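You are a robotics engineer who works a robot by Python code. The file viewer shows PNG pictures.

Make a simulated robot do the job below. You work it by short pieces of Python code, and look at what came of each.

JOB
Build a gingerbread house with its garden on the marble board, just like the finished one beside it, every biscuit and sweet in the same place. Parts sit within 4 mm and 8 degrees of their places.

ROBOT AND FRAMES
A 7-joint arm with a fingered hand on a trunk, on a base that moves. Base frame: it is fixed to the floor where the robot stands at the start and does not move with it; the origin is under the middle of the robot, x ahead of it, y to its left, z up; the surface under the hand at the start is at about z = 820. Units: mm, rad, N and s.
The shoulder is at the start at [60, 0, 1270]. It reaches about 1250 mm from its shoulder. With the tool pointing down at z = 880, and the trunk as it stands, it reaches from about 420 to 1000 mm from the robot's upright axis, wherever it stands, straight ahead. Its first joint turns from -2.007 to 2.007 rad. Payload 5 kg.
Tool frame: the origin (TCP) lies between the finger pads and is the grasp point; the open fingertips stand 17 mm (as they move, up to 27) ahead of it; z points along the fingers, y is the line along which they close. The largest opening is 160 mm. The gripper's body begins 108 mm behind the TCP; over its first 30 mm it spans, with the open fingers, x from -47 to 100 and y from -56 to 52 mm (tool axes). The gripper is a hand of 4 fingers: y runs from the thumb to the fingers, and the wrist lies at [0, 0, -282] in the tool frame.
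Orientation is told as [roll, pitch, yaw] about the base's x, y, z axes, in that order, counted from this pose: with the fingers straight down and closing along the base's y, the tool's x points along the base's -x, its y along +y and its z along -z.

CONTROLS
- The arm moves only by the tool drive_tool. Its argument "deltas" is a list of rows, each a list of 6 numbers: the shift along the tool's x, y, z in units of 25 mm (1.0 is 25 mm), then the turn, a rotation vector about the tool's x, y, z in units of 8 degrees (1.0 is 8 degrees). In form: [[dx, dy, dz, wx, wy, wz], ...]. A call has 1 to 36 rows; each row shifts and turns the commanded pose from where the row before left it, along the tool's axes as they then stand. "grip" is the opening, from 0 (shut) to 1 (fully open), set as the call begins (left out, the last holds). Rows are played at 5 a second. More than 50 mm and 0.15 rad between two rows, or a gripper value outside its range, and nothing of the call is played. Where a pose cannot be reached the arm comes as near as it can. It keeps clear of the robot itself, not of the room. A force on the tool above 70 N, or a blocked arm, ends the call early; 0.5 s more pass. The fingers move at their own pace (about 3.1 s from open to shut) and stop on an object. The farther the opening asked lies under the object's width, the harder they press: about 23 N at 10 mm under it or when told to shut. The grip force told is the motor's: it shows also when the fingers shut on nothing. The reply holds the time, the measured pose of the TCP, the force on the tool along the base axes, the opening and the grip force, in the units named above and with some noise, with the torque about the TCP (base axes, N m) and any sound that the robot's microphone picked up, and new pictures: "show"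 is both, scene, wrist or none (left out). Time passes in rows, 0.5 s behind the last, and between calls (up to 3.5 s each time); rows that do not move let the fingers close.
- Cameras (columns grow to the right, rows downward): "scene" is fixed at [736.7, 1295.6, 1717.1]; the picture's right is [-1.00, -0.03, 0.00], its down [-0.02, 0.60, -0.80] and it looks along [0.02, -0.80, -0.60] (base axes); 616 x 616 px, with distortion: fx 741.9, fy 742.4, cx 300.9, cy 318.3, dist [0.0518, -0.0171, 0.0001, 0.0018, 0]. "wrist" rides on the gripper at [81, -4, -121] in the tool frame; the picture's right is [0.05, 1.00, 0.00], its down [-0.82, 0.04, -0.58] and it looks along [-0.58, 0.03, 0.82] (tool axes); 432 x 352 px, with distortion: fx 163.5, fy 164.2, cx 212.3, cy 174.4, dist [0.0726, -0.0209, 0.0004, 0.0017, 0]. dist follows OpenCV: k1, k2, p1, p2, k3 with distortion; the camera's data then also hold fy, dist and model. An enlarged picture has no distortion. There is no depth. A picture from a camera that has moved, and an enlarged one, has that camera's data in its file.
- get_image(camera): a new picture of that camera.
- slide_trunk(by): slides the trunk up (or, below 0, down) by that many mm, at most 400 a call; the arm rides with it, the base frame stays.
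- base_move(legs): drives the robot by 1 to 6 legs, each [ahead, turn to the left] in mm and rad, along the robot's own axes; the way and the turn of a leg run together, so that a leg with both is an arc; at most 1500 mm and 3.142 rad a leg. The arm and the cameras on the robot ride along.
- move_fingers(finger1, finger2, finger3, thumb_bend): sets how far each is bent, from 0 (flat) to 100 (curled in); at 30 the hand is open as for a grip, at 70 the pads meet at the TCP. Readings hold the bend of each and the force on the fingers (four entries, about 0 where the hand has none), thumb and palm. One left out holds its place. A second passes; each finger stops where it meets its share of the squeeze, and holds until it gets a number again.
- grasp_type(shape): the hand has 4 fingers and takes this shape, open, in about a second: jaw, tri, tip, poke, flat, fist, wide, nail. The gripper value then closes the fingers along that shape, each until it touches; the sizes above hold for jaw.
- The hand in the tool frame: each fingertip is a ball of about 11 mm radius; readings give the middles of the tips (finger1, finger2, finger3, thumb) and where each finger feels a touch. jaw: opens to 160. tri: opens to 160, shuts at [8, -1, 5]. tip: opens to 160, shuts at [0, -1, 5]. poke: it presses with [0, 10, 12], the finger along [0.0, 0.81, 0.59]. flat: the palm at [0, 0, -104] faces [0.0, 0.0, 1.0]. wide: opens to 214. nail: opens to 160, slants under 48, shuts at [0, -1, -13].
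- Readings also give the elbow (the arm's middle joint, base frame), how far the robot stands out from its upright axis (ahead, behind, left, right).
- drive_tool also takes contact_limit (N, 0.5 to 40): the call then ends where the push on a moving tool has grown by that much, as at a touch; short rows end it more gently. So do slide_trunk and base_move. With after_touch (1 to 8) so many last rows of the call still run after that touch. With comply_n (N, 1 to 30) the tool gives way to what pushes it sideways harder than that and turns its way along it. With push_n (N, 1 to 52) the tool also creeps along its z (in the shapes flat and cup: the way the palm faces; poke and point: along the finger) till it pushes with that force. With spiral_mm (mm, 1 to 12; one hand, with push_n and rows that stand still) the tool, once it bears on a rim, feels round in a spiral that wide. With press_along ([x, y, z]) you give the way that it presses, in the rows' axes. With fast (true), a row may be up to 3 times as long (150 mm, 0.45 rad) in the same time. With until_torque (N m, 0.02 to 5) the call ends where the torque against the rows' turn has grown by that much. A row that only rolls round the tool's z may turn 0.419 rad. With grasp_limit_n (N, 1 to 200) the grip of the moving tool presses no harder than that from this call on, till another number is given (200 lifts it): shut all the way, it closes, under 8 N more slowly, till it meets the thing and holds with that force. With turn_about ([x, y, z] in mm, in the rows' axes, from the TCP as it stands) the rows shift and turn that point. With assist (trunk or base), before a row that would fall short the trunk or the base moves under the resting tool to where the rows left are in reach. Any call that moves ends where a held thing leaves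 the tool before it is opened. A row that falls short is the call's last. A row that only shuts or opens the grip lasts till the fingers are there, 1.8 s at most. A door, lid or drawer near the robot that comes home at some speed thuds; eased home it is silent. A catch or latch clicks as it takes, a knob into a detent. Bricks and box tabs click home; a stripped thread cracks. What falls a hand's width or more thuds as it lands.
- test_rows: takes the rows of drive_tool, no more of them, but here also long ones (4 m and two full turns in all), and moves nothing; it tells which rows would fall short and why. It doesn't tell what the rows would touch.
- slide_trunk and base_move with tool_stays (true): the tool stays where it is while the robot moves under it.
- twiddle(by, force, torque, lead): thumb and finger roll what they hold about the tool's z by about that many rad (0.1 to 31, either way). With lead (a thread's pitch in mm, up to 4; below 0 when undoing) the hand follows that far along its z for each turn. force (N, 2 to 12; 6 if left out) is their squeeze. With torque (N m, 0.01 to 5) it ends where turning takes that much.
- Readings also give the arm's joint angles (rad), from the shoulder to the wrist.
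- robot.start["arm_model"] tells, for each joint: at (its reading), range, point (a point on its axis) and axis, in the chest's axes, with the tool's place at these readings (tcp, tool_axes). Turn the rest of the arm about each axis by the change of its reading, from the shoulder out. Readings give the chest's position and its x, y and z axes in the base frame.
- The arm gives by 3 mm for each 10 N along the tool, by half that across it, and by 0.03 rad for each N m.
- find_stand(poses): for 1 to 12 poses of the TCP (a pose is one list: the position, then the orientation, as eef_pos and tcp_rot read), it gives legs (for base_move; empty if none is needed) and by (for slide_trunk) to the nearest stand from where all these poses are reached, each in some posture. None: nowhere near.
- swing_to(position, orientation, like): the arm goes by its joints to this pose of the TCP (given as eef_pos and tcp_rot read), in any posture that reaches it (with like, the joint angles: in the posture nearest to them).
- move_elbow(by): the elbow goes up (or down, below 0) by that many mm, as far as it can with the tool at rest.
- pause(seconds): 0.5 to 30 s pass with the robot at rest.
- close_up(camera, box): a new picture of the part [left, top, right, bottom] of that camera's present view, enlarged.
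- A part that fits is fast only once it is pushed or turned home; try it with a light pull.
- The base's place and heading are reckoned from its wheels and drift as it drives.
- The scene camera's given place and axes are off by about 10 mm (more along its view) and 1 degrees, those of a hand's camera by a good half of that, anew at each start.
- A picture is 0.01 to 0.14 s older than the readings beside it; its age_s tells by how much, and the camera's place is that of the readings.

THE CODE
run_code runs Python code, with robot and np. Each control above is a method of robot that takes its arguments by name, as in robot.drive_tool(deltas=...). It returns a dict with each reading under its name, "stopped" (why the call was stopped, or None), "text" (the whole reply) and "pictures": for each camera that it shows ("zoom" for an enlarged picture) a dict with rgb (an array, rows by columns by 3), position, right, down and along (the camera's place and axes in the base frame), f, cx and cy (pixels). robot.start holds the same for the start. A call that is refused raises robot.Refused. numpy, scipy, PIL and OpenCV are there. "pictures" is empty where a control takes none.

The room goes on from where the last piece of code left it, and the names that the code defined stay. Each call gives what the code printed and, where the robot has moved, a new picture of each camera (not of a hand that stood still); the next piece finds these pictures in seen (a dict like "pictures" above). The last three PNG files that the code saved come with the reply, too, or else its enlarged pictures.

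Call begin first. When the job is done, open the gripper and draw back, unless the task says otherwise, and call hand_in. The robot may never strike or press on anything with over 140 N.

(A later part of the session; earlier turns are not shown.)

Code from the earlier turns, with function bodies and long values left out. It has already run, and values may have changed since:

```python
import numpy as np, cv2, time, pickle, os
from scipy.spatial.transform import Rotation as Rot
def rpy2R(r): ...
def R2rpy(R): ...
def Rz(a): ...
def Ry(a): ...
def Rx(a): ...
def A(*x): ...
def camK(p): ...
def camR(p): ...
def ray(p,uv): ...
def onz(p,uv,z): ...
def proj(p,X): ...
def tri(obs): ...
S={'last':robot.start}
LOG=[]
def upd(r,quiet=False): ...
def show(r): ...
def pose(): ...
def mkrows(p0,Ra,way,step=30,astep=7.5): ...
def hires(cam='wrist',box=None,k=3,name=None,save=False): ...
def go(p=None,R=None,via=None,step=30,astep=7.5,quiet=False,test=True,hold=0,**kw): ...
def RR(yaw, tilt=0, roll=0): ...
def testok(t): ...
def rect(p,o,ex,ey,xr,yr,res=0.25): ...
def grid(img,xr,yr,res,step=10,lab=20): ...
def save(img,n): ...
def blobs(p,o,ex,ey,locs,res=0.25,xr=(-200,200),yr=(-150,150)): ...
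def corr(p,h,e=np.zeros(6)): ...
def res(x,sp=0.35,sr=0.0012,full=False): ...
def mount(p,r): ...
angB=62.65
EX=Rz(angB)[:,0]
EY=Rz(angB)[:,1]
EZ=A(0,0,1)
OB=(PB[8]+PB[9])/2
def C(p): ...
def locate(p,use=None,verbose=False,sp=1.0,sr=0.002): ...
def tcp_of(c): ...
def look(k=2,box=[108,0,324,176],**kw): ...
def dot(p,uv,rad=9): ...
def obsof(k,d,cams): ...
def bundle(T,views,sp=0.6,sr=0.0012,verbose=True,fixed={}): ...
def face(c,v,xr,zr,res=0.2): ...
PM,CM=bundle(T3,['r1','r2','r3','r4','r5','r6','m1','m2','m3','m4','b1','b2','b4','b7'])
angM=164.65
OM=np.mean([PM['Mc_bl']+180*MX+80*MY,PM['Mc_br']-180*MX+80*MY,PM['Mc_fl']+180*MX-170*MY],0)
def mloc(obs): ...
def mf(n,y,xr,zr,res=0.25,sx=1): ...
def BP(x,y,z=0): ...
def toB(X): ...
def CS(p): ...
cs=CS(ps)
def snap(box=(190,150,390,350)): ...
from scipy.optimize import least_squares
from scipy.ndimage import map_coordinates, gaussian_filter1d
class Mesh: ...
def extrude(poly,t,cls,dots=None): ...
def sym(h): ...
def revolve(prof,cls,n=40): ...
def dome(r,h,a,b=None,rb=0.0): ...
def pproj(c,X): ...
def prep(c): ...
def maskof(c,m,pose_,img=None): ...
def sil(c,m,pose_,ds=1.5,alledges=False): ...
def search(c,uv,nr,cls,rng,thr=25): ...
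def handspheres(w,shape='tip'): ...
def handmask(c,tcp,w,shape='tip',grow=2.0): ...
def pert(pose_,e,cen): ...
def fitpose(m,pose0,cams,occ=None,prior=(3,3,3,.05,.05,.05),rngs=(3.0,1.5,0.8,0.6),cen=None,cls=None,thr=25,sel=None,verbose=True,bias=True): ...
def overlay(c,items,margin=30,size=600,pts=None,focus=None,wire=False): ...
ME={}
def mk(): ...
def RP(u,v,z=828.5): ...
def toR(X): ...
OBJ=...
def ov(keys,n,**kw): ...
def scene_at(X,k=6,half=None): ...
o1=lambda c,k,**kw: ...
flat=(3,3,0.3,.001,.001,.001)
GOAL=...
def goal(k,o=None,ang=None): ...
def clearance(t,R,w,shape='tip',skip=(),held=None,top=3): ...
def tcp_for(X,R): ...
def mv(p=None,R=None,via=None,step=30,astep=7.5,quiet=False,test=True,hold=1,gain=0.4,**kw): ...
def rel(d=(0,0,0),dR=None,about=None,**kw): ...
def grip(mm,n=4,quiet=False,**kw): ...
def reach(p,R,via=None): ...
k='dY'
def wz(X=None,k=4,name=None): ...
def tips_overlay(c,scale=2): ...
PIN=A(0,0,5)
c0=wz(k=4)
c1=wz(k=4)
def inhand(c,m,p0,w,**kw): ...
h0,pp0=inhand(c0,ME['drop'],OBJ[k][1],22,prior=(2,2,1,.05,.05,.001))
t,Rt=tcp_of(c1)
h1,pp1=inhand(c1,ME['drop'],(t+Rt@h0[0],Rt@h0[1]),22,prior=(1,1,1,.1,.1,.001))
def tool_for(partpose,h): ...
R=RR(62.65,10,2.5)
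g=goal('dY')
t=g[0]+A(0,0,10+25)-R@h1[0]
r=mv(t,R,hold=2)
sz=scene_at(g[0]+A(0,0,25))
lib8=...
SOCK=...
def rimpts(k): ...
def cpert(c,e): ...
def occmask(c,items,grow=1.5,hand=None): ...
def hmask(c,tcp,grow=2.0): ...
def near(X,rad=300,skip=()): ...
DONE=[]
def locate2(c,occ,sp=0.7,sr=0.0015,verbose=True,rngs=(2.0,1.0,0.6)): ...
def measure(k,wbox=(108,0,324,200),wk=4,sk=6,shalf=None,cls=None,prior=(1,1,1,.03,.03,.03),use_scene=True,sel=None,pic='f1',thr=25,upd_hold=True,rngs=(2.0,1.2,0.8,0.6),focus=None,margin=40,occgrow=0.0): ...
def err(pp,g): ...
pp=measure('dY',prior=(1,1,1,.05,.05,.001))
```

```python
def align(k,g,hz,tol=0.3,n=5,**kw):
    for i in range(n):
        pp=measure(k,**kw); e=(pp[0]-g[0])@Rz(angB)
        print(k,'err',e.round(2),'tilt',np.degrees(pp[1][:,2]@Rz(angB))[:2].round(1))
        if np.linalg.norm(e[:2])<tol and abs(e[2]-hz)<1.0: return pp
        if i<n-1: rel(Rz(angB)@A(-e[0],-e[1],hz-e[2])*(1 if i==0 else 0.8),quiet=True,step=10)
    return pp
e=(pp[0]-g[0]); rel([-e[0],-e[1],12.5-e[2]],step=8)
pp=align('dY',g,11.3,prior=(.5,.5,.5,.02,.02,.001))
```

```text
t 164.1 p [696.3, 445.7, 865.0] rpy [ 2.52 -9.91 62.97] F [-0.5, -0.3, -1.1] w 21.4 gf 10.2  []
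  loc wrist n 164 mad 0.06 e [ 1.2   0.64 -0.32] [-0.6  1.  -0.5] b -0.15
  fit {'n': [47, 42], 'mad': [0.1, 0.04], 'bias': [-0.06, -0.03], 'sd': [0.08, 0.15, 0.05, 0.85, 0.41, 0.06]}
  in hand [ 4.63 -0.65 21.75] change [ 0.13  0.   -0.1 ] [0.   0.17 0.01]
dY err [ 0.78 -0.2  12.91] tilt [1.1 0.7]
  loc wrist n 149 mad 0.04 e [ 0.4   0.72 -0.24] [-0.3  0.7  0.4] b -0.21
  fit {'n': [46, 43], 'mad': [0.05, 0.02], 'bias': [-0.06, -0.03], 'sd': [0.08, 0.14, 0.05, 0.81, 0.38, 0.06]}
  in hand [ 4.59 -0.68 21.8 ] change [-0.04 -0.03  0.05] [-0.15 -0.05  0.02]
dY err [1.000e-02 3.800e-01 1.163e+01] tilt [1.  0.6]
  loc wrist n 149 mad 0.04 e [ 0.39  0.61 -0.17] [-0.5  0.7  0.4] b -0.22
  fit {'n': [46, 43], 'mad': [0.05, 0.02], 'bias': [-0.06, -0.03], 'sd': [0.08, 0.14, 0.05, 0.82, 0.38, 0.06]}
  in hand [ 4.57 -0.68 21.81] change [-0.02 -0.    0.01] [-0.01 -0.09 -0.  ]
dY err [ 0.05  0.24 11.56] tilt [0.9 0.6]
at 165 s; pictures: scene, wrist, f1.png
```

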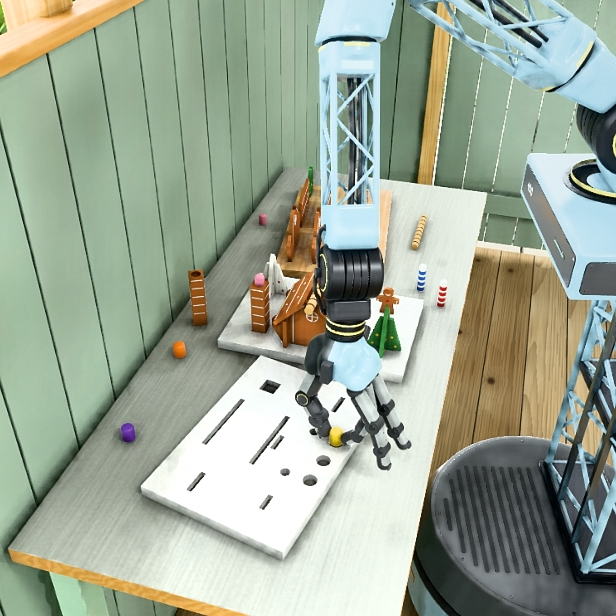

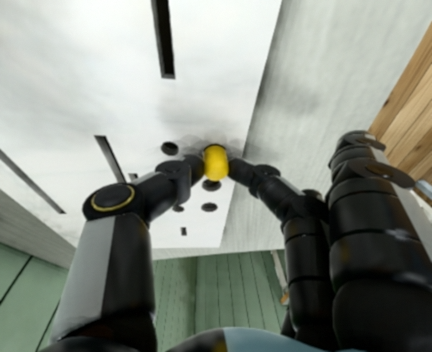

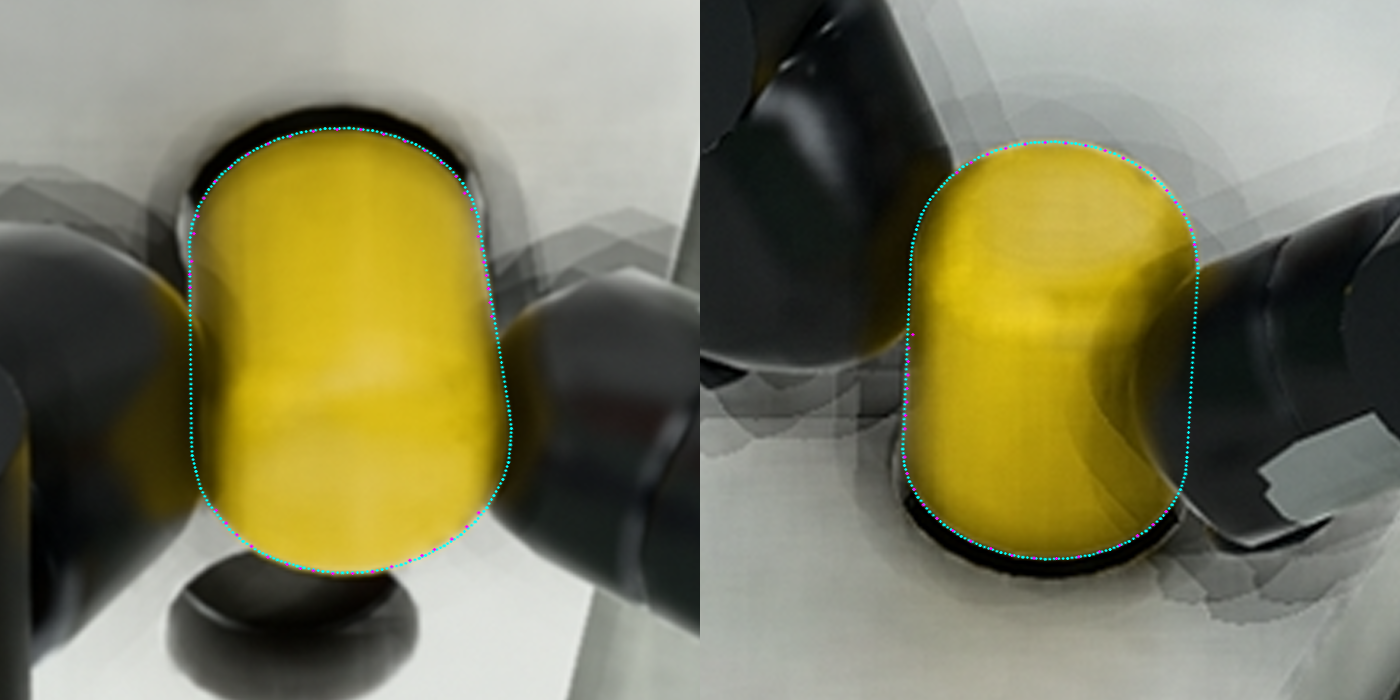

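```python
r=rel([0,0,-5.5],step=1.5,contact_limit=3,hold=2); print(r.get('mean force'),r['finger forces'])
pp=measure('dY',prior=(.5,.5,.5,.02,.02,.001),sel=lambda P:P[:,2]>7); print((pp[0]-g[0])@Rz(angB))
```

```text
t 166.6 p [694.6, 445.2, 860.7] rpy [ 2.52 -9.91 62.8 ] F [0.5, -0.9, 0.3] w 21.4 gf 9.6 STOP:stopped in row 4: the force on the tool changed by as much as was asked; the commanded pose now lies on the row's line, as far along as the tool got []
None [0.1, 7.9, 0.0, 0.0, 8.8, 0.0]
  loc wrist n 144 mad 0.04 e [-0.18  0.52 -0.18] [-0.1  1.5 -0.1] b -0.26
  fit {'n': [22, 21], 'mad': [0.04, 0.02], 'bias': [-0.1, -0.07], 'sd': [0.1, 0.16, 0.12, 1.07, 0.82, 0.06]}
  in hand [ 4.53 -0.65 21.69] change [-0.04  0.03 -0.12] [ 0.27 -0.16 -0.05]
[-0.50137499 -0.52430058  8.36090108]
at 167 s; pictures: scene, wrist, f1.png
```

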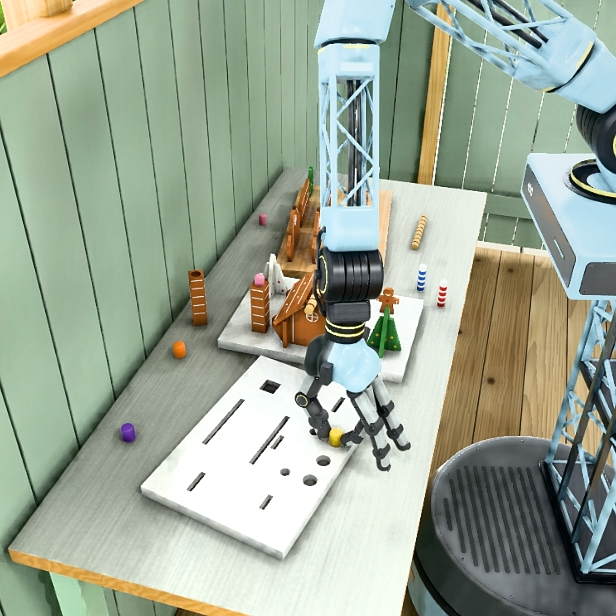

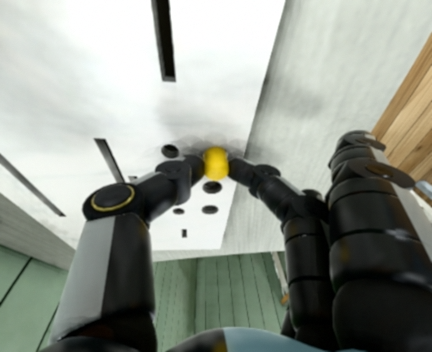

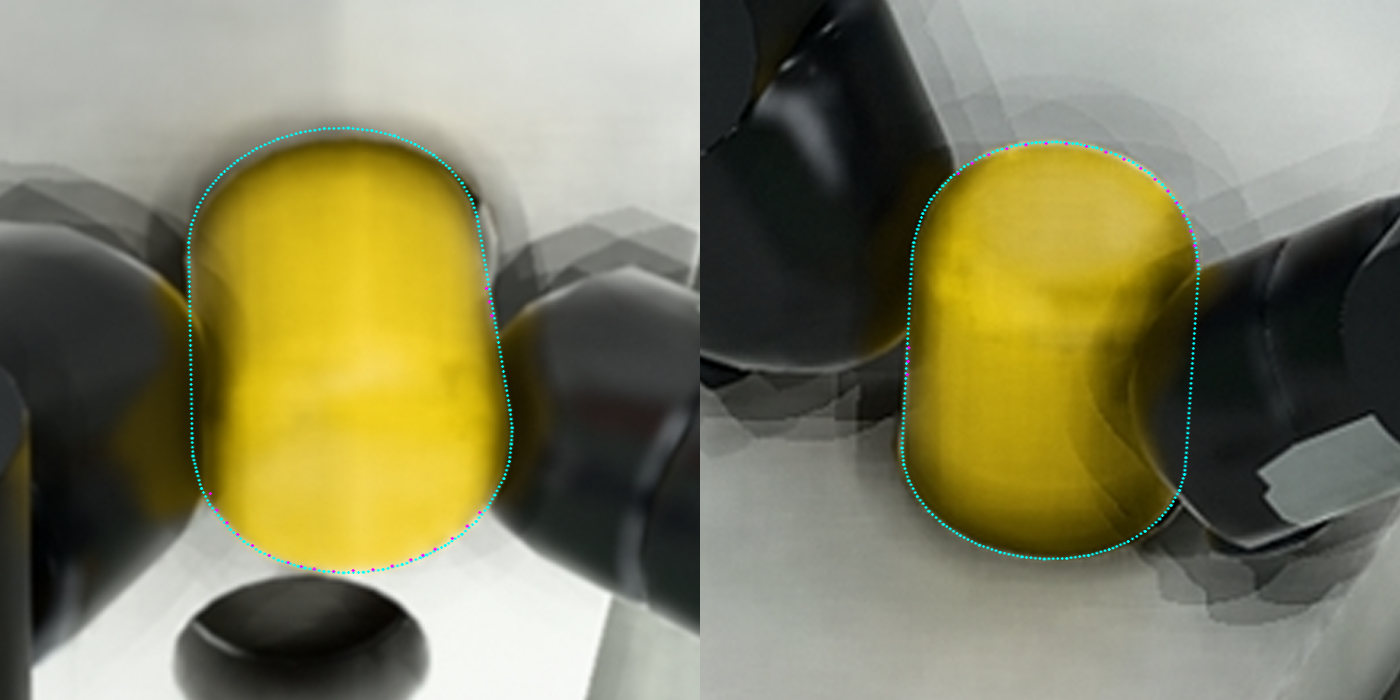

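```python
r=rel(Rz(angB)@A(0.4,0.4,-2),step=1,contact_limit=4,hold=3); print(r.get('mean force'),r['finger forces'],r.get('touch'))
pp=measure('dY',prior=(.5,.5,.5,.02,.02,.001),sel=lambda P:P[:,2]>7,pic=None); print((pp[0]-g[0])@Rz(angB))
r=grip(32,n=5); print(r['bend'])
rel([0,0,40],step=8)
def check(k,g,cls=None,zmin=11,prior=(1,1,2,.03,.03,.03),wbox=(108,0,324,200),pic='f1',thr=25,sk=6,shalf=None,rngs=(3,1.5,0.8,0.6),margin=40,use_scene=True):
    m=ME[OBJ[k][0]]
    cw=prep(C(hires('wrist',list(wbox),k=4))); t,R=tcp_of(cw)
    cw=locate2(cw,occmask(cw,near(t,skip=[k])+[(m,g)],2.5,hmask(cw,(t,R)))); t,R=tcp_of(cw)
    cams=[cw]
    if use_scene: cams.append(prep(scene_at(g[0]+g[1]@m.V.mean(0),k=sk,half=shalf)))
    occ=[occmask(c,[(mm,pp) for mm,pp in near(t,skip=[k]) if (pp[0]-g[0])[:2]@(c['position']-g[0])[:2]>0 and np.linalg.norm((pp[0]-g[0])[:2])>8],1.0,hmask(c,(t,R),1.5)) for c in cams]
    pp=fitpose(m,g,cams,occ=occ,prior=prior,cls=cls,sel=lambda P:P[:,2]>zmin,thr=thr,rngs=rngs); OBJ[k][1]=pp; S['cams']=cams
    e=err(pp,g); print(k,'off goal',e[0].round(2),'deg',e[1].round(2))
    if pic: save(np.hstack([overlay(c,[(m,pp)],margin=margin,pts=d[1],size=700) for c,d in zip(cams,S['fitdata'])]),pic)
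    return pp
DONE.append('dY'); pp=check('dY',g,prior=(1,1,3,.03,.03,.001))
```

```text
t 167.9 p [694.8, 445.7, 860.5] rpy [ 2.35 -9.85 62.8 ] F [-0.4, -1.0, 3.4] w 21.5 gf 10.7  []
[-0.2, -1.22, 3.5] [0.1, 8.2, 0.0, 0.0, 11.7, 0.1] [None, [1.8, 11.1, 4.8], None, [2.7, -15.2, 7.8]]
  loc wrist n 142 mad 0.04 e [0.61 0.18 0.66] [-0.7  0.5 -1.1] b -0.23
  fit {'n': [22, 21], 'mad': [0.03, 0.02], 'bias': [-0.1, -0.08], 'sd': [0.1, 0.16, 0.12, 1.06, 0.81, 0.06]}
  in hand [ 4.53 -0.66 21.63] change [-0.   -0.01 -0.06] [ 0.23 -0.09 -0.04]
[ 0.02538181 -0.49087402  8.1914513 ]
t 170.1 p [693.7, 445.3, 859.1] rpy [  2.41 -10.03  62.97] F [-1.0, 0.8, 3.3] w 33.2 gf 0.1  []
[16.0, 63.0, 24.0, 61.0]
t 171.5 p [693.1, 444.7, 898.7] rpy [ 2.41 -9.91 62.97] F [-0.1, -0.3, 0.4] w 31.4 gf 0.2  []
  loc wrist n 290 mad 0.05 e [-0.03  0.6   0.22] [ 0.6  0.6 -2. ] b -0.17
  fit {'n': [37, 38], 'mad': [0.02, 0.02], 'bias': [-0.11, -0.09], 'sd': [0.05, 0.12, 0.09, 1.35, 0.64, 0.06]}
dY off goal [0.23 0.63 2.14] deg [ 0.46 -0.21 -0.  ]
at 172 s; pictures: scene, wrist, f1.png
```

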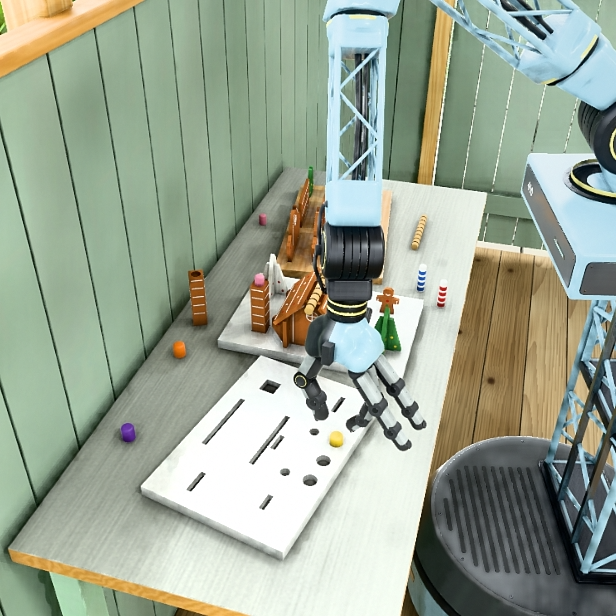

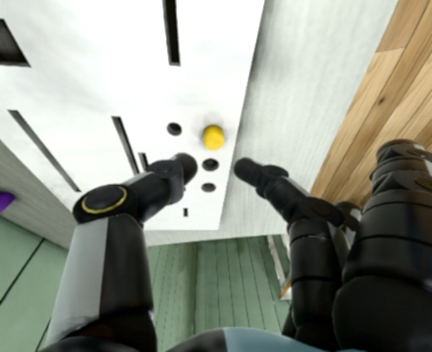

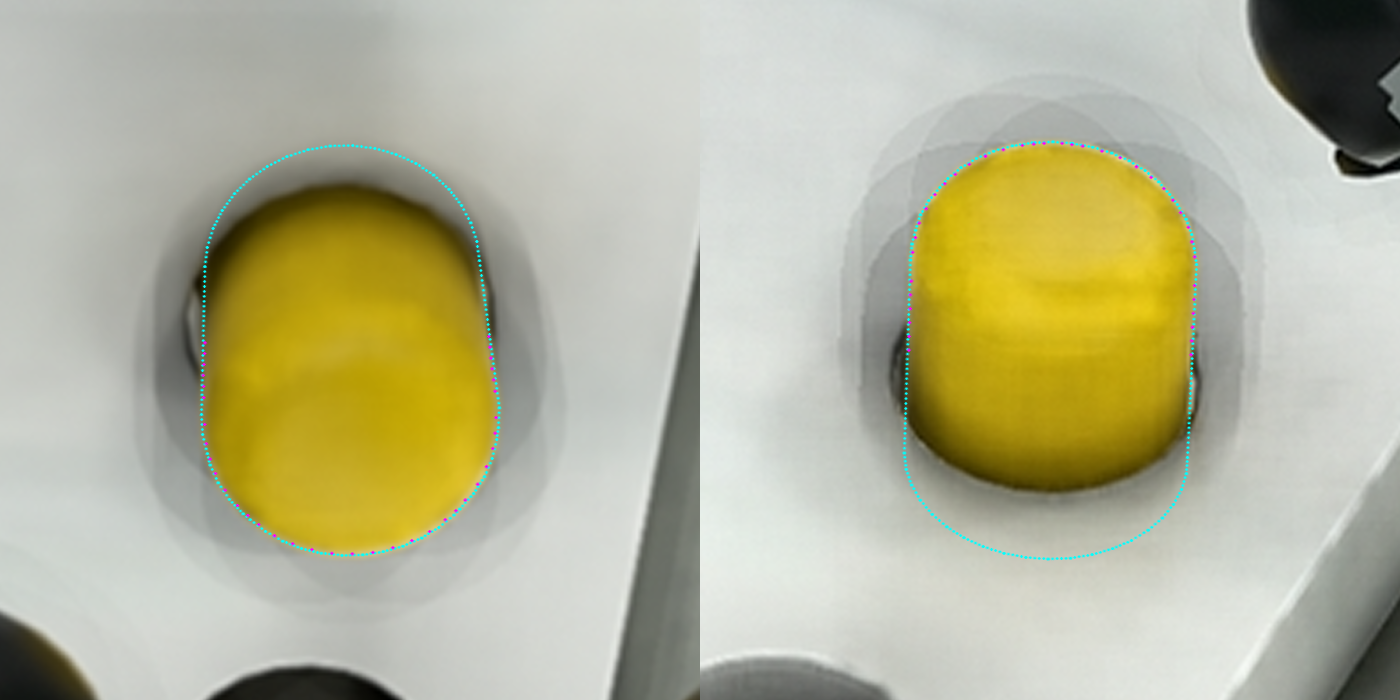

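```python
for kk,cl in[('dY','brown'),('dO','brown'),('dP','purple'),('cB','blue'),('cR','red'),('pink','pink'),('chim','brown')]:
    gm=goal(kk,OM,angM); cams=[CM['m2'],CM['r4'],CM['r1'],CM['m1']] if kk not in('pink','chim') else [CM['m2'],CM['m4'],CM['m1'],cs]
    q=fitpose(ME[GOAL[kk][0]],(gm[0]+A(0,0,2),gm[1]),cams,prior=(1,1,3,.001,.001,.001),cls=cl,sel=lambda P:P[:,2]>12,verbose=False); print(kk,((q[0]-gm[0])@Rz(angM)).round(2),S['fitinfo']['mad'])
for kk in('dY','dO','dP','cB','cR','chim'): GOAL[kk]=GOAL[kk][:3]+(-8,)+GOAL[kk][4:]
src=open('lib6.py').read().replace("    chain(0,fing,0); chain(0,th,1)\n","    chain(0,fing,0); chain(0,th,1); out.append((0,th[0][0][0]-4,12,9,1))\n"); open('lib6.py','w').write(src); exec(src)
def pick_round(k,R,hp,w,cls,hover=45,lim=10,thr=25):
    m=ME[OBJ[k][0]]; X=OBJ[k][1][0]+A(0,0,hp)
    print('clear',clearance(tcp_for(X,R),R,w,skip=[k]))
    mv(tcp_for(X+A(0,0,hover),R),R,hold=2,grip=w/160)
    c=prep(wz(OBJ[k][1][0]+m.V.mean(0),k=3)); pp=fitpose(m,OBJ[k][1],[c],prior=flat,cls=cls,occ=[hmask(c,tcp_of(c))],thr=thr); print('seen off',(pp[0]-OBJ[k][1][0]).round(2))
    t,Rt=tcp_of(c); d=tcp_for((pp[0]+OBJ[k][1][0])/2+A(0,0,hp),Rt)-t
    rel([d[0],d[1],-(hover-25)],quiet=True); r=rel([0,0,d[2]+hover-25],step=5,contact_limit=4)
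    assert not r['stopped']
    for i in range(3):
        c=prep(wz(OBJ[k][1][0]+m.V.mean(0),k=3)); t,Rt=tcp_of(c); pp=fitpose(m,OBJ[k][1],[c],occ=[hmask(c,(t,Rt))],prior=(1.5,1.5,0.7,.001,.001,.001),cls=cls,thr=thr)
        e=t+Rt@PIN-pp[0]-A(0,0,hp); print('pinch point off',e.round(2))
        if np.abs(e).max()<1.0: break
        rel(-e*0.8,quiet=True)
    r=grip(max(0,w-26),n=8,grasp_limit_n=lim); print(r['finger forces'],r.get('touch'),r['bend'])
    c=prep(wz(pp[0]+m.V.mean(0),k=3)); t,Rt=tcp_of(c); pp=fitpose(m,pp,[c],occ=[hmask(c,(t,Rt),1)],prior=(1,1,0.5,.03,.03,.001),cls=cls,thr=thr)
    S['hold']=(k,(Rt.T@(pp[0]-t),Rt.T@pp[1])); print('hold',S['hold'][1][0].round(2),pp[1][:,2].round(3))
    save(overlay(c,[(m,pp)],margin=70),'f1')
R=RR(10,10,2.5)
mv([800,440,960]); mv([1000,420,940],R)
pick_round('dP',R,19.5,34,'purple')
rel([0,0,30],step=8)
```

```text
dY [0.15 0.27 2.04] [0.11, 0.05, 0.1, 0.05]
dO [0.11 0.01 1.89] [0.23, 0.06, 0.06, 0.05]
dP [ 0.22 -0.14  1.83] [0.14, 0.07, 0.12, 0.04]
cB [0.   0.17 2.77] [0.3, 0.19, 0.46, 0.56]
cR [0.1  0.01 2.  ] [0.36, 0.13, 0.3, 0.22]
pink [-0.34  0.48  3.58] [0.08, 0.05, 0.07, 0.08]
chim [-0.35  0.51  1.62] [0.18, 0.16, 0.21, 0.06]
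t 173.0 p [799.4, 442.9, 959.9] rpy [ 2.52 -9.85 62.91] F [0.0, 0.1, -0.5] w 31.4 gf 0.1  []
t 175.2 p [999.7, 419.0, 940.9] rpy [ 2.86 -9.97  9.74] F [-0.1, -0.7, -0.1] w 31.0 gf 0.1  []
clear [(2.1, 'table', 1), (8.9, 'board', 2), (22.5, 'wall', 3)]
t 176.4 p [1039.2, 423.1, 890.3] rpy [  2.86 -10.08   9.85] F [0.1, -0.4, 0.2] w 33.2 gf 0.1  []
  fit {'n': [68], 'mad': [0.05], 'bias': [-0.16], 'sd': [0.19, 0.07, 0.29, 0.06, 0.06, 0.06]}
seen off [-1.2   1.46 -0.11]
t 178.8 p [1039.6, 424.6, 848.8] rpy [  2.86 -10.08   9.85] F [-0.3, 0.4, -0.4] w 33.5 gf 0.1  []
  fit {'n': [70], 'mad': [0.05], 'bias': [-0.1], 'sd': [0.45, 0.15, 0.55, 0.06, 0.06, 0.06]}
pinch point off [ 0.69 -0.33  2.87]
  fit {'n': [70], 'mad': [0.05], 'bias': [-0.07], 'sd': [0.46, 0.16, 0.55, 0.06, 0.06, 0.06]}
pinch point off [ 0.6  -0.32  0.31]
t 181.7 p [1039.2, 426.4, 848.0] rpy [  3.15 -10.03   9.85] F [0.1, 2.0, 4.5] w 17.6 gf 9.7  []
[3.6, 8.9, 0.0, 0.1, 9.0, 0.1] [[37.1, 111.7, 6.6], [1.5, 9.8, 4.9], None, [1.1, -11.4, 4.1]] [21.0, 66.0, 24.0, 65.0]
  fit {'n': [41], 'mad': [0.03], 'bias': [0.06], 'sd': [0.43, 0.23, 0.43, 0.75, 1.17, 0.06]}
hold [ 3.71 -0.67 25.14] [ 0.014 -0.016  1.   ]
t 182.9 p [1040.1, 424.5, 874.8] rpy [  2.46 -10.08  10.03] F [-0.4, 1.0, 0.6] w 17.7 gf 10.3  []
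at 183 s; pictures: scene, wrist, f1.png
```

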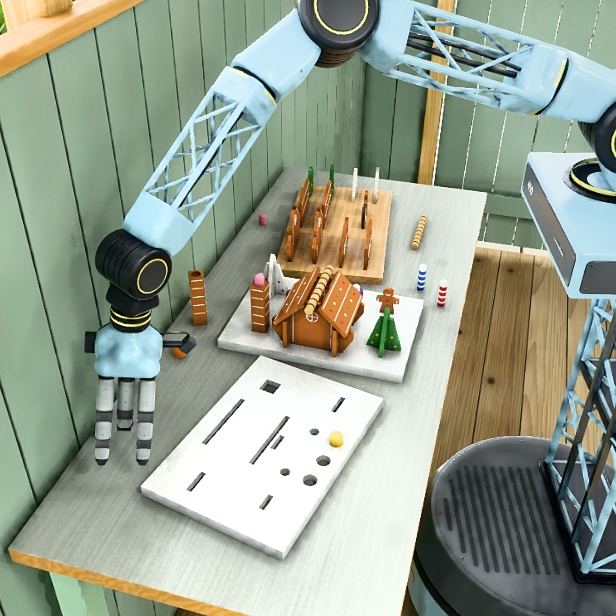

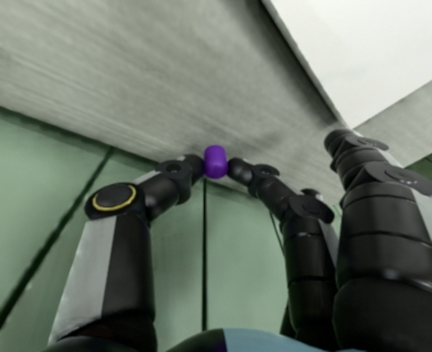

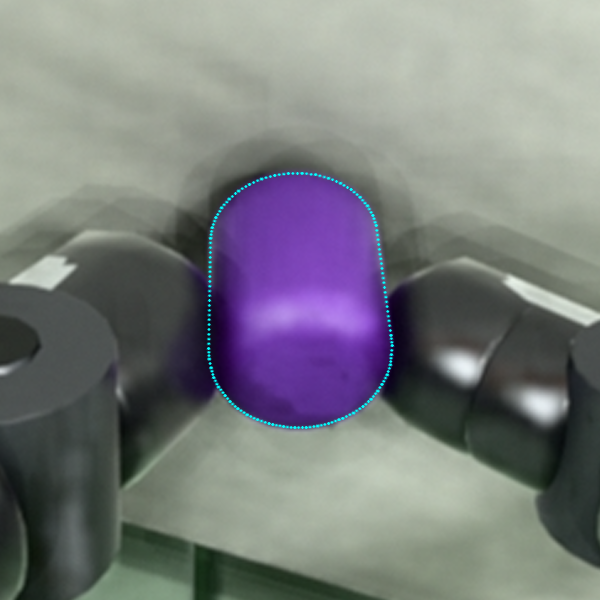

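```python
def board_check():
    c=prep(CS(hires('scene',[130,340,400,560],k=3))); t,R=pose()
    locate2(c,occmask(c,near(OB,400),2,hmask(c,(t,R),8)),sp=1,sr=0.00001)
def to_hover(k,R,hz):
    g=goal(k); h=S['hold'][1]; t=g[0]+A(0,0,hz)-R@h[0]
    print('clear',clearance(g[0]-R@h[0]+A(0,0,3),R,22,skip=[k],top=4))
    return t,g
board_check()
mv([1000,420,950]); R=RR(62.65,10,2.5); t,g=to_hover('dP',R,22)
mv([800,500,950],R); mv(t,R,hold=2)
pp=measure('dP',cls='purple',prior=(1,1,1,.05,.05,.001)); e=pp[0]-g[0]; print(e@Rz(angB),np.degrees(pp[1][:,2]@Rz(angB))[:2])
rel([-e[0],-e[1],10.5-e[2]],step=8)
pp=align('dP',g,9.4,cls='purple',prior=(.5,.5,.5,.02,.02,.001))
```

```text
loc scene n 706 mad 0.05 e [-0.05  0.14  0.12] [-0.  0.  0.] b 0.03
t 184.1 p [999.4, 417.7, 950.6] rpy [  2.35 -10.08   9.97] F [0.4, 0.1, 0.2] w 17.7 gf 10.3  []
clear [(-1.6, 'board', 1), (16.3, 'table', 1), (71.1, 'dY', 1), (203.0, 'mboard', 4)]
t 186.3 p [799.7, 498.8, 948.5] rpy [ 2.35 -9.8  62.68] F [-0.1, 0.0, -0.4] w 17.7 gf 10.0  []
t 187.7 p [737.1, 526.3, 880.2] rpy [ 2.35 -9.85 62.51] F [-0.8, -0.7, -0.5] w 18.5 gf 9.7  []
  loc wrist n 197 mad 0.05 e [0.13 0.74 0.06] [-0.1 -0.1 -1.7] b -0.10
  fit {'n': [43, 37], 'mad': [0.07, 0.03], 'bias': [-0.12, -0.04], 'sd': [0.11, 0.22, 0.05, 1.27, 0.49, 0.06]}
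  in hand [ 4.94 -0.44 22.96] change [ 1.23  0.23 -2.19] [ 1.18  0.42 -0.19]
[-1.24185792e-02 -4.84746451e-01  2.52000972e+01] [1.1388823  0.77222303]
t 188.4 p [738.0, 528.6, 865.7] rpy [ 2.46 -9.63 62.74] F [-0.7, 0.6, -0.6] w 18.5 gf 10.0  []
  loc wrist n 132 mad 0.05 e [ 1.11 -0.9  -0.44] [-0.9  0.6  1.3] b -0.08
  fit {'n': [41, 38], 'mad': [0.09, 0.05], 'bias': [-0.12, -0.04], 'sd': [0.1, 0.15, 0.05, 0.87, 0.49, 0.06]}
  in hand [ 5.06 -0.49 22.77] change [ 0.12 -0.05 -0.19] [ 0.35 -0.03 -0.06]
dP err [0.98 0.22 9.78] tilt [1.2 1.1]
  loc wrist n 123 mad 0.05 e [ 0.98  0.31 -0.25] [-0.1 -0.2  1.2] b -0.16
  fit {'n': [40, 38], 'mad': [0.04, 0.03], 'bias': [-0.12, -0.04], 'sd': [0.09, 0.14, 0.05, 0.82, 0.43, 0.06]}
  in hand [ 5.01 -0.54 22.8 ] change [-0.05 -0.05  0.04] [-0.29 -0.03  0.05]
dP err [-0.18 -0.36  8.96] tilt [1.1 0.8]
  loc wrist n 123 mad 0.05 e [ 0.95  0.29 -0.21] [-0.2 -0.1  1.1] b -0.15
  fit {'n': [40, 38], 'mad': [0.04, 0.03], 'bias': [-0.11, -0.05], 'sd': [0.09, 0.14, 0.05, 0.83, 0.43, 0.06]}
  in hand [ 4.97 -0.53 22.87] change [-0.04  0.01  0.07] [-0.06 -0.04  0.01]
dP err [ 0.13 -0.3   8.93] tilt [1.1 0.7]
  loc wrist n 121 mad 0.05 e [ 0.41 -0.52 -1.14] [-0.7  1.  -1.5] b -0.15
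  fit {'n': [42, 38], 'mad': [0.04, 0.04], 'bias': [-0.11, -0.04], 'sd': [0.09, 0.14, 0.05, 0.82, 0.41, 0.06]}
  in hand [ 4.99 -0.59 22.84] change [ 0.02 -0.05 -0.03] [-0.05 -0.03  0.01]
dP err [-0.18  0.67  9.8 ] tilt [1.1 0.8]
  loc wrist n 121 mad 0.05 e [ 0.37 -0.56 -1.07] [-0.7  1.1 -1.5] b -0.14
  fit {'n': [41, 37], 'mad': [0.04, 0.02], 'bias': [-0.11, -0.04], 'sd': [0.09, 0.14, 0.05, 0.82, 0.43, 0.06]}
  in hand [ 4.98 -0.58 22.8 ] change [-0.01  0.01 -0.04] [ 0.07 -0.14 -0.02]
dP err [-0.18  0.57  9.67] tilt [0.9 0.8]
at 191 s; pictures: scene, wrist, f1.png
```

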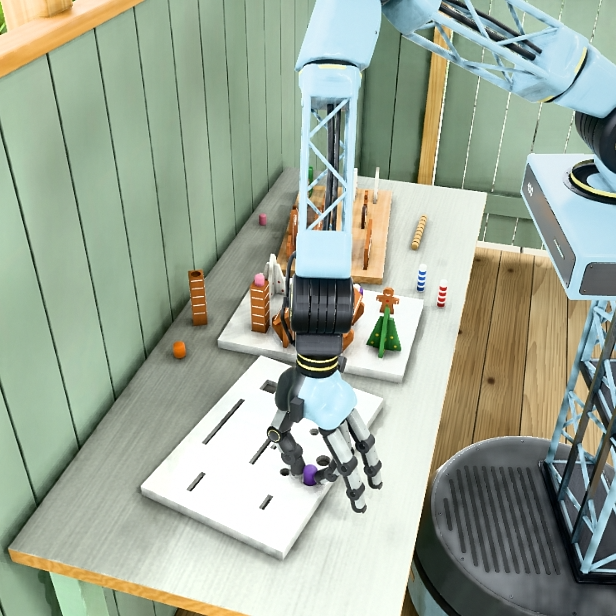

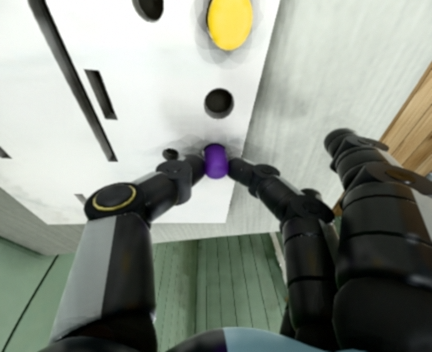

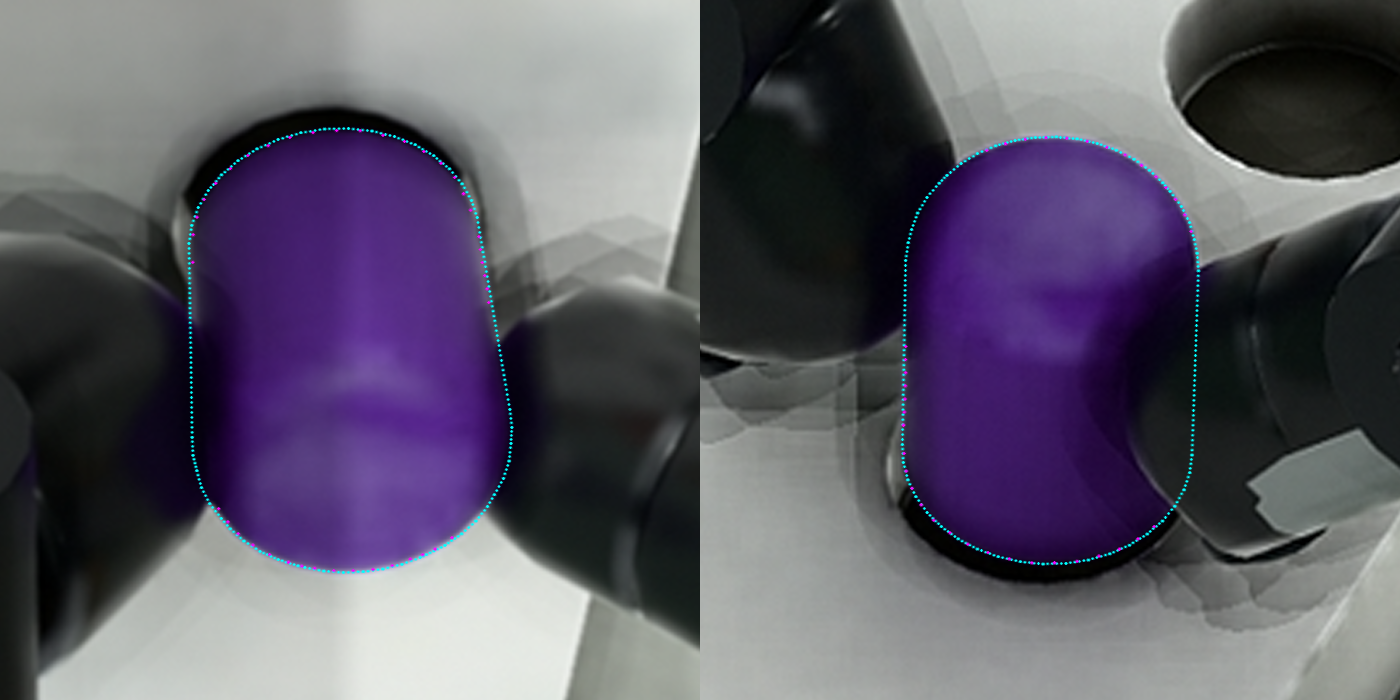

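```python
def insert_round(k,g,rim,depth,cls,tries=6,lim=3,zsel=6,**kw):
    for i in range(tries):
        e=OBJ[k][1][0]-g[0]
        r=rel([-0.5*e[0],-0.5*e[1],rim-depth-e[2]],step=1.5,contact_limit=lim,hold=2)
        pp=measure(k,cls=cls,prior=(.5,.5,.5,.02,.02,.001),sel=lambda P:P[:,2]>zsel,**kw); e=(pp[0]-g[0])@Rz(angB); print('-> err',e.round(2),r['finger forces'])
        if e[2]<rim-1.0: return True
        rel(Rz(angB)@A(-e[0],-e[1],1.5),quiet=True); pp=align(k,g,rim+1.3,tol=0.45,n=3,cls=cls,prior=(.5,.5,.5,.02,.02,.001),**kw)
    return False
ok=insert_round('dP',g,8,2.8,'purple')
if ok:
    grip(30,n=5); rel([0,0,40],step=8); DONE.append('dP'); check('dP',g,cls='purple',prior=(1,1,3,.03,.03,.001))
```

```text
t 192.0 p [736.9, 528.7, 859.2] rpy [ 2.41 -9.8  62.68] F [0.4, -0.8, 0.7] w 18.6 gf 9.9 STOP:stopped in row 5: the force on the tool changed by as much as was asked; the commanded pose now lies on the row's line, as far along as the tool got []
  loc wrist n 115 mad 0.05 e [ 0.3   0.36 -0.17] [ 0.1  0.3 -0.6] b -0.19
  fit {'n': [19, 19], 'mad': [0.03, 0.01], 'bias': [-0.11, -0.08], 'sd': [0.1, 0.16, 0.12, 1.1, 0.79, 0.06]}
  in hand [ 4.92 -0.52 22.78] change [-0.06  0.06 -0.02] [ 0.3  -0.08 -0.06]
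-> err [-0.15 -0.3   5.52] [0.1, 9.2, 0.0, 0.1, 10.0, 0.0]
t 194.3 p [737.1, 528.5, 859.7] rpy [ 2.23 -9.91 62.68] F [1.1, -0.6, 1.7] w 30.3 gf 0.0  []
t 196.0 p [737.5, 527.6, 900.0] rpy [ 2.35 -9.91 62.74] F [0.1, -1.1, -1.0] w 30.8 gf 0.0  []
  loc wrist n 206 mad 0.04 e [ 1.15 -0.67 -0.25] [-0.  -0.4  0.2] b -0.13
  fit {'n': [38, 36], 'mad': [0.03, 0.03], 'bias': [-0.2, -0.11], 'sd': [0.05, 0.12, 0.1, 1.37, 0.65, 0.06]}
dP off goal [0.1  0.27 0.22] deg [ 0.28 -0.07 -0.  ]
at 196 s; pictures: scene, wrist, f1.png
```

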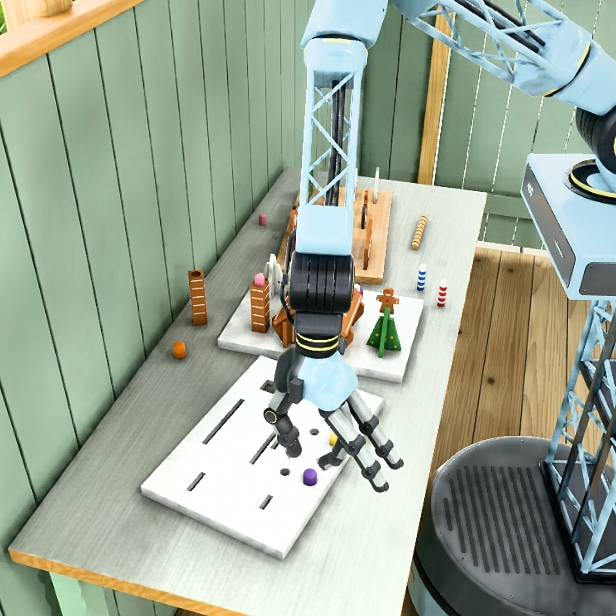

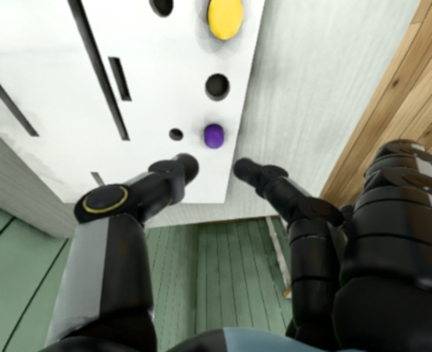

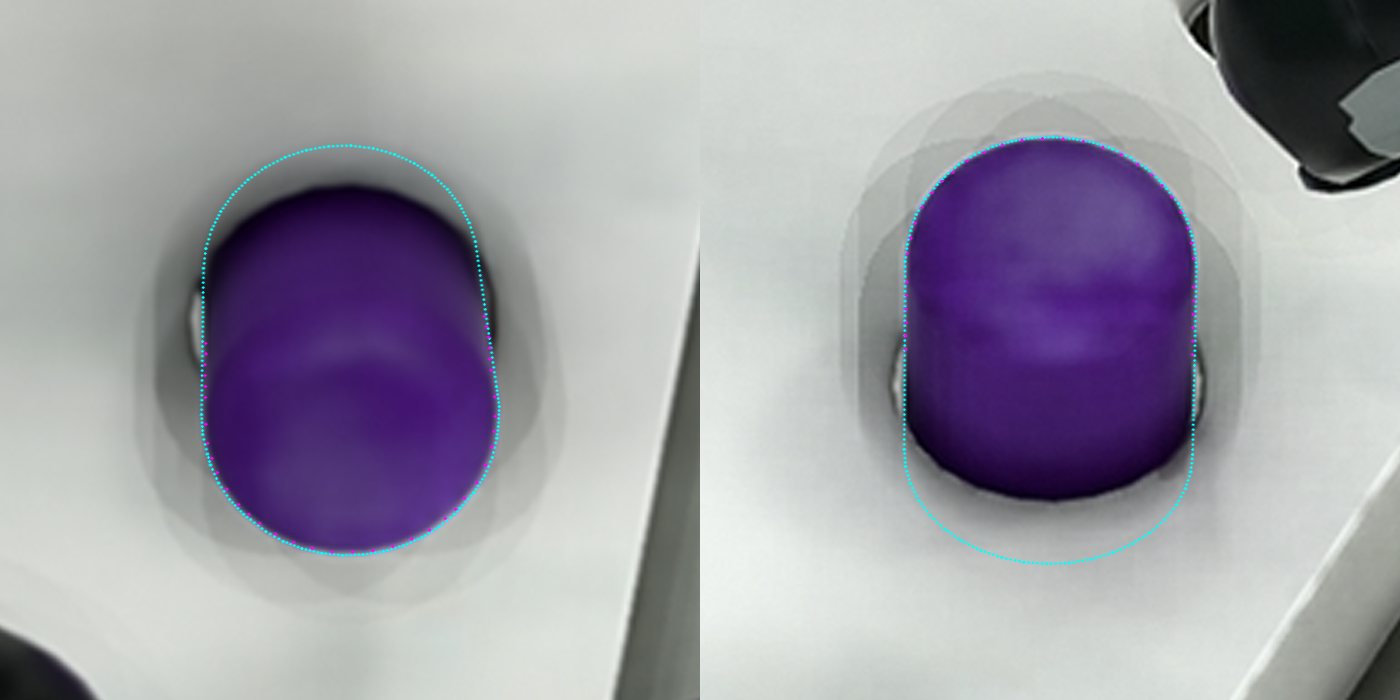

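```python
src=open('lib6.py').read().replace("    for x in(-30,30): chain(x,flat if shape=='tip' else fing,2)\n","    for x in(-30,30):\n        chain(x,fing if shape=='jaw' else flat,2)\n        if shape=='tip': chain(x,[(A(107,1),11.5),(A(101,22),11.5),(A(80,57),12.5),(A(42,104),14)],6); chain(x,[(A(90,-6),11.5),(A(90,16),11.5),(A(76,56),12.5),(A(42,104),14)],6)\n"); open('lib6.py','w').write(src); exec(src)
k='dO'; R=RR(-8,10,2.5); X=OBJ[k][1][0]+A(0,0,19.5)
for h in(0,20,45,80,120): print(h,clearance(tcp_for(X+A(0,0,h),R),R,34,skip=[k],top=4))
mv([800,480,1000]); mv([930,280,1000],R); mv(tcp_for(X+A(0,0,140),R),R)
pick_round('dO',R,19.5,34,'brown')
r=upd(robot.move_fingers(finger1=0,finger3=0)); print(r['bend'],r['finger forces'])
r=rel([0,0,30],step=8);  print(r['bend'],r['finger forces'])
```

```text
0 [(2.5, 'table', 1), (16.5, 'chim', 1), (25.5, 'wall', 3), (46.9, 'Mchim', 4)]
20 [(16.5, 'chim', 1), (22.5, 'table', 1), (25.5, 'wall', 3), (52.2, 'Mchim', 4)]
45 [(16.5, 'chim', 1), (25.5, 'wall', 3), (47.5, 'table', 1), (65.4, 'Mchim', 4)]
80 [(25.5, 'wall', 3), (31.6, 'chim', 1), (82.5, 'table', 1), (87.5, 'Mpink', 4)]
120 [(25.5, 'wall', 3), (54.9, 'chim', 1), (117.3, 'Mchim', 1), (118.8, 'Mpink', 4)]
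t 197.6 p [801.2, 480.4, 999.4] rpy [ 2.58 -9.68 62.68] F [-0.6, -0.3, 0.1] w 30.8 gf 0.1  []
t 200.1 p [928.6, 277.3, 1001.2] rpy [ 2.69 -9.85 -8.08] F [-0.8, -0.3, 0.5] w 30.8 gf 0.1  []
t 201.3 p [986.8, 203.7, 989.1] rpy [ 2.75 -9.57 -7.91] F [0.6, 0.1, -0.4] w 30.8 gf 0.0  []
clear [(2.5, 'table', 1), (16.5, 'chim', 1), (25.5, 'wall', 3)]
t 202.7 p [988.4, 201.8, 892.4] rpy [  2.35 -10.26  -8.02] F [0.0, 0.3, -0.3] w 35.2 gf 0.0  []
  fit {'n': [68], 'mad': [0.05], 'bias': [-0.07], 'sd': [0.2, 0.04, 0.29, 0.06, 0.06, 0.06]}
seen off [ 0.13  0.2  -0.08]
t 205.0 p [986.6, 204.0, 845.2] rpy [  2.35 -10.26  -8.02] F [0.5, 0.5, -0.7] w 35.2 gf 0.1  []
  fit {'n': [70], 'mad': [0.03], 'bias': [-0.07], 'sd': [0.49, 0.03, 0.54, 0.06, 0.06, 0.06]}
pinch point off [-0.3   0.51 -0.66]
t 207.5 p [986.3, 204.1, 845.4] rpy [  2.35 -10.26  -7.91] F [-0.1, 1.4, 0.0] w 18.7 gf 10.3  []
[0.1, 8.3, 0.1, 0.0, 8.3, 0.1] [None, [-0.2, 10.0, 5.8], None, [-0.4, -11.6, 4.5]] [18.0, 67.0, 26.0, 65.0]
  fit {'n': [42], 'mad': [0.02], 'bias': [0.02], 'sd': [0.46, 0.14, 0.42, 0.53, 1.25, 0.06]}
hold [ 2.42 -1.48 23.88] [-0.006 -0.001  1.   ]
t 208.5 p [986.3, 204.1, 845.4] rpy [  2.35 -10.26  -7.91] F [0.9, 0.7, -0.8] w 111.7 gf 8.2  []
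[20.0, 67.0, 14.0, 65.0] [0.0, 8.3, 0.0, 0.0, 8.2, 0.1]
t 209.8 p [986.6, 204.8, 875.4] rpy [  2.35 -10.26  -7.91] F [-0.4, -1.0, -1.4] w 111.5 gf 8.4  []
[20.0, 67.0, 12.0, 65.0] [0.1, 8.4, 0.0, 0.0, 8.2, 0.0]
at 210 s; pictures: scene, wrist, f1.png
```

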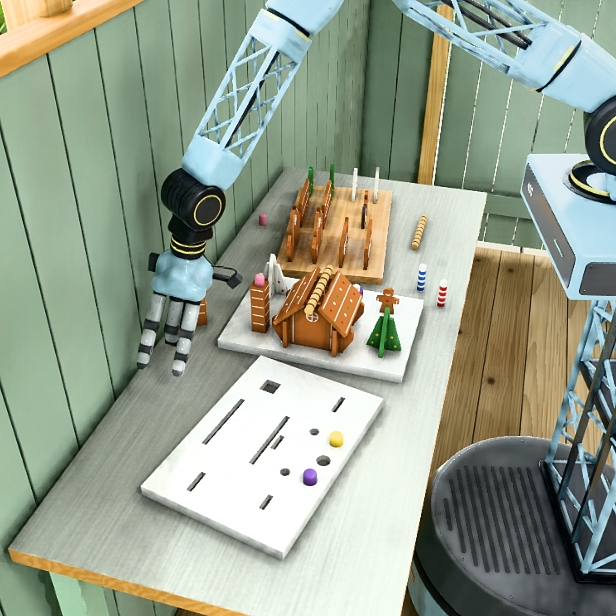

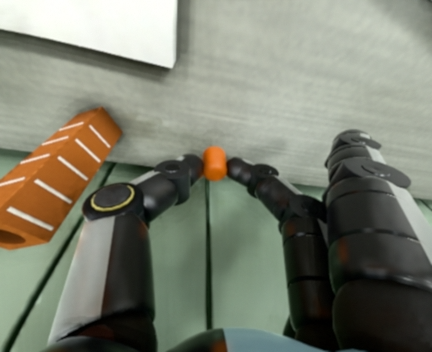

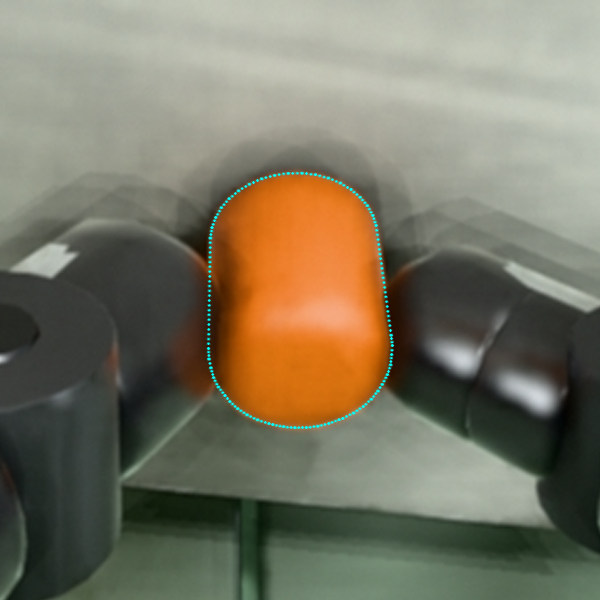

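```python
def curw():
    f=S['last']['fingertips']; return f[1][1]-f[3][1]-22
def hmask(c,tcp,grow=2.0): return handmask(c,tcp,curw(),'jaw' if S['last']['fingertips'][0][1]<80 and S['last']['fingertips'][2][1]<80 else 'tip',grow)
print(S['last']['shape'],curw())
rel([0,0,110]); mv([900,300,1000]); R=RR(62.65,10,2.5); t,g=to_hover('dO',R,22)
mv([760,470,960],R); mv(t,R,hold=2)
pp=measure('dO',cls='brown',prior=(1,1,1,.05,.05,.001),pic=None); e=pp[0]-g[0]; print(e@Rz(angB),np.degrees(pp[1][:,2]@Rz(angB))[:2])
rel([-e[0],-e[1],10.5-e[2]],step=8)
pp=align('dO',g,9.4,cls='brown',tol=0.45,n=3,prior=(.5,.5,.5,.02,.02,.001))
ok=insert_round('dO',g,8,2.5,'brown')
```

```text
fingers 19.0
t 211.2 p [985.5, 204.7, 985.3] rpy [  2.23 -10.31  -7.96] F [-0.3, 0.4, -0.6] w 111.5 gf 7.3  []
t 212.7 p [898.9, 299.8, 998.1] rpy [  2.23 -10.31  -8.08] F [0.6, -0.3, -0.6] w 111.5 gf 8.6  []
clear [(-3.0, 'board', 1), (14.9, 'table', 1), (26.4, 'dY', 1), (28.1, 'dP', 1)]
t 215.2 p [760.3, 470.2, 960.9] rpy [ 2.46 -9.97 62.74] F [-0.7, 0.5, 0.9] w 111.6 gf 8.2  []
t 216.5 p [713.8, 486.4, 877.7] rpy [ 2.58 -9.91 62.68] F [0.6, -0.1, -0.9] w 111.6 gf 8.3  []
  loc wrist n 160 mad 0.04 e [ 0.33  0.6  -1.09] [ 0.  -0.3 -0.3] b -0.11
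  fit {'n': [43, 38], 'mad': [0.07, 0.04], 'bias': [-0.05, -0.05], 'sd': [0.11, 0.2, 0.05, 1.17, 0.5, 0.06]}
  in hand [ 3.   -1.45 23.08] change [ 0.58  0.03 -0.8 ] [-0.54  1.13  0.15]
[ 0.71479204  1.42726008 22.89917712] [ 1.09505416 -0.83967665]
t 217.3 p [714.5, 486.3, 865.9] rpy [ 2.58 -9.91 62.68] F [0.5, -0.1, -0.3] w 111.6 gf 8.0  []
  loc wrist n 127 mad 0.03 e [ 1.12  0.93 -0.29] [ 0.2 -0.2 -1.1] b -0.05
  fit {'n': [42, 38], 'mad': [0.11, 0.08], 'bias': [-0.03, -0.02], 'sd': [0.13, 0.16, 0.06, 0.88, 0.55, 0.06]}
  in hand [ 3.16 -1.3  22.89] change [ 0.16  0.15 -0.19] [ 0.15  0.19 -0.02]
dO err [ 0.04 -0.04 11.03] tilt [ 1.3 -0.7]
  loc wrist n 118 mad 0.03 e [ 0.43 -0.47 -0.46] [-0.2  0.3  0.6] b -0.04
  fit {'n': [42, 39], 'mad': [0.07, 0.03], 'bias': [-0.06, -0.05], 'sd': [0.09, 0.15, 0.05, 0.84, 0.41, 0.06]}
  in hand [ 3.13 -1.49 22.86] change [-0.04 -0.18 -0.03] [ 0.24 -0.16 -0.05]
dO err [-0.77 -0.95  9.78] tilt [ 1.1 -0.4]
  loc wrist n 117 mad 0.02 e [-0.01  0.85  0.16] [0.5 0.2 0. ] b -0.00
  fit {'n': [42, 38], 'mad': [0.07, 0.03], 'bias': [-0.06, -0.04], 'sd': [0.09, 0.15, 0.05, 0.84, 0.43, 0.06]}
  in hand [ 3.16 -1.47 22.82] change [ 0.03  0.02 -0.04] [ 0.07 -0.01 -0.01]
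dO err [ 0.35 -0.79  9.24] tilt [ 1.1 -0.4]
t 219.9 p [713.8, 486.0, 860.2] rpy [ 2.58 -9.91 62.68] F [0.1, -1.3, 1.3] w 112.0 gf 9.2 STOP:stopped in row 5: the force on the tool changed by as much as was asked; the commanded pose now lies on the row's line, as far along as the tool got []
  loc wrist n 112 mad 0.03 e [1.64 0.52 0.33] [ 0.3 -0.8 -0.4] b 0.02
  fit {'n': [20, 18], 'mad': [0.07, 0.03], 'bias': [-0.07, -0.08], 'sd': [0.11, 0.17, 0.12, 1.09, 0.76, 0.06]}
  in hand [ 3.07 -1.42 22.9 ] change [-0.09  0.04  0.08] [ 0.1  -0.18 -0.03]
-> err [0.22 0.05 5.7 ] [0.0, 8.6, 0.1, 0.0, 9.4, 0.0]
at 220 s; pictures: scene, wrist, f1.png
```

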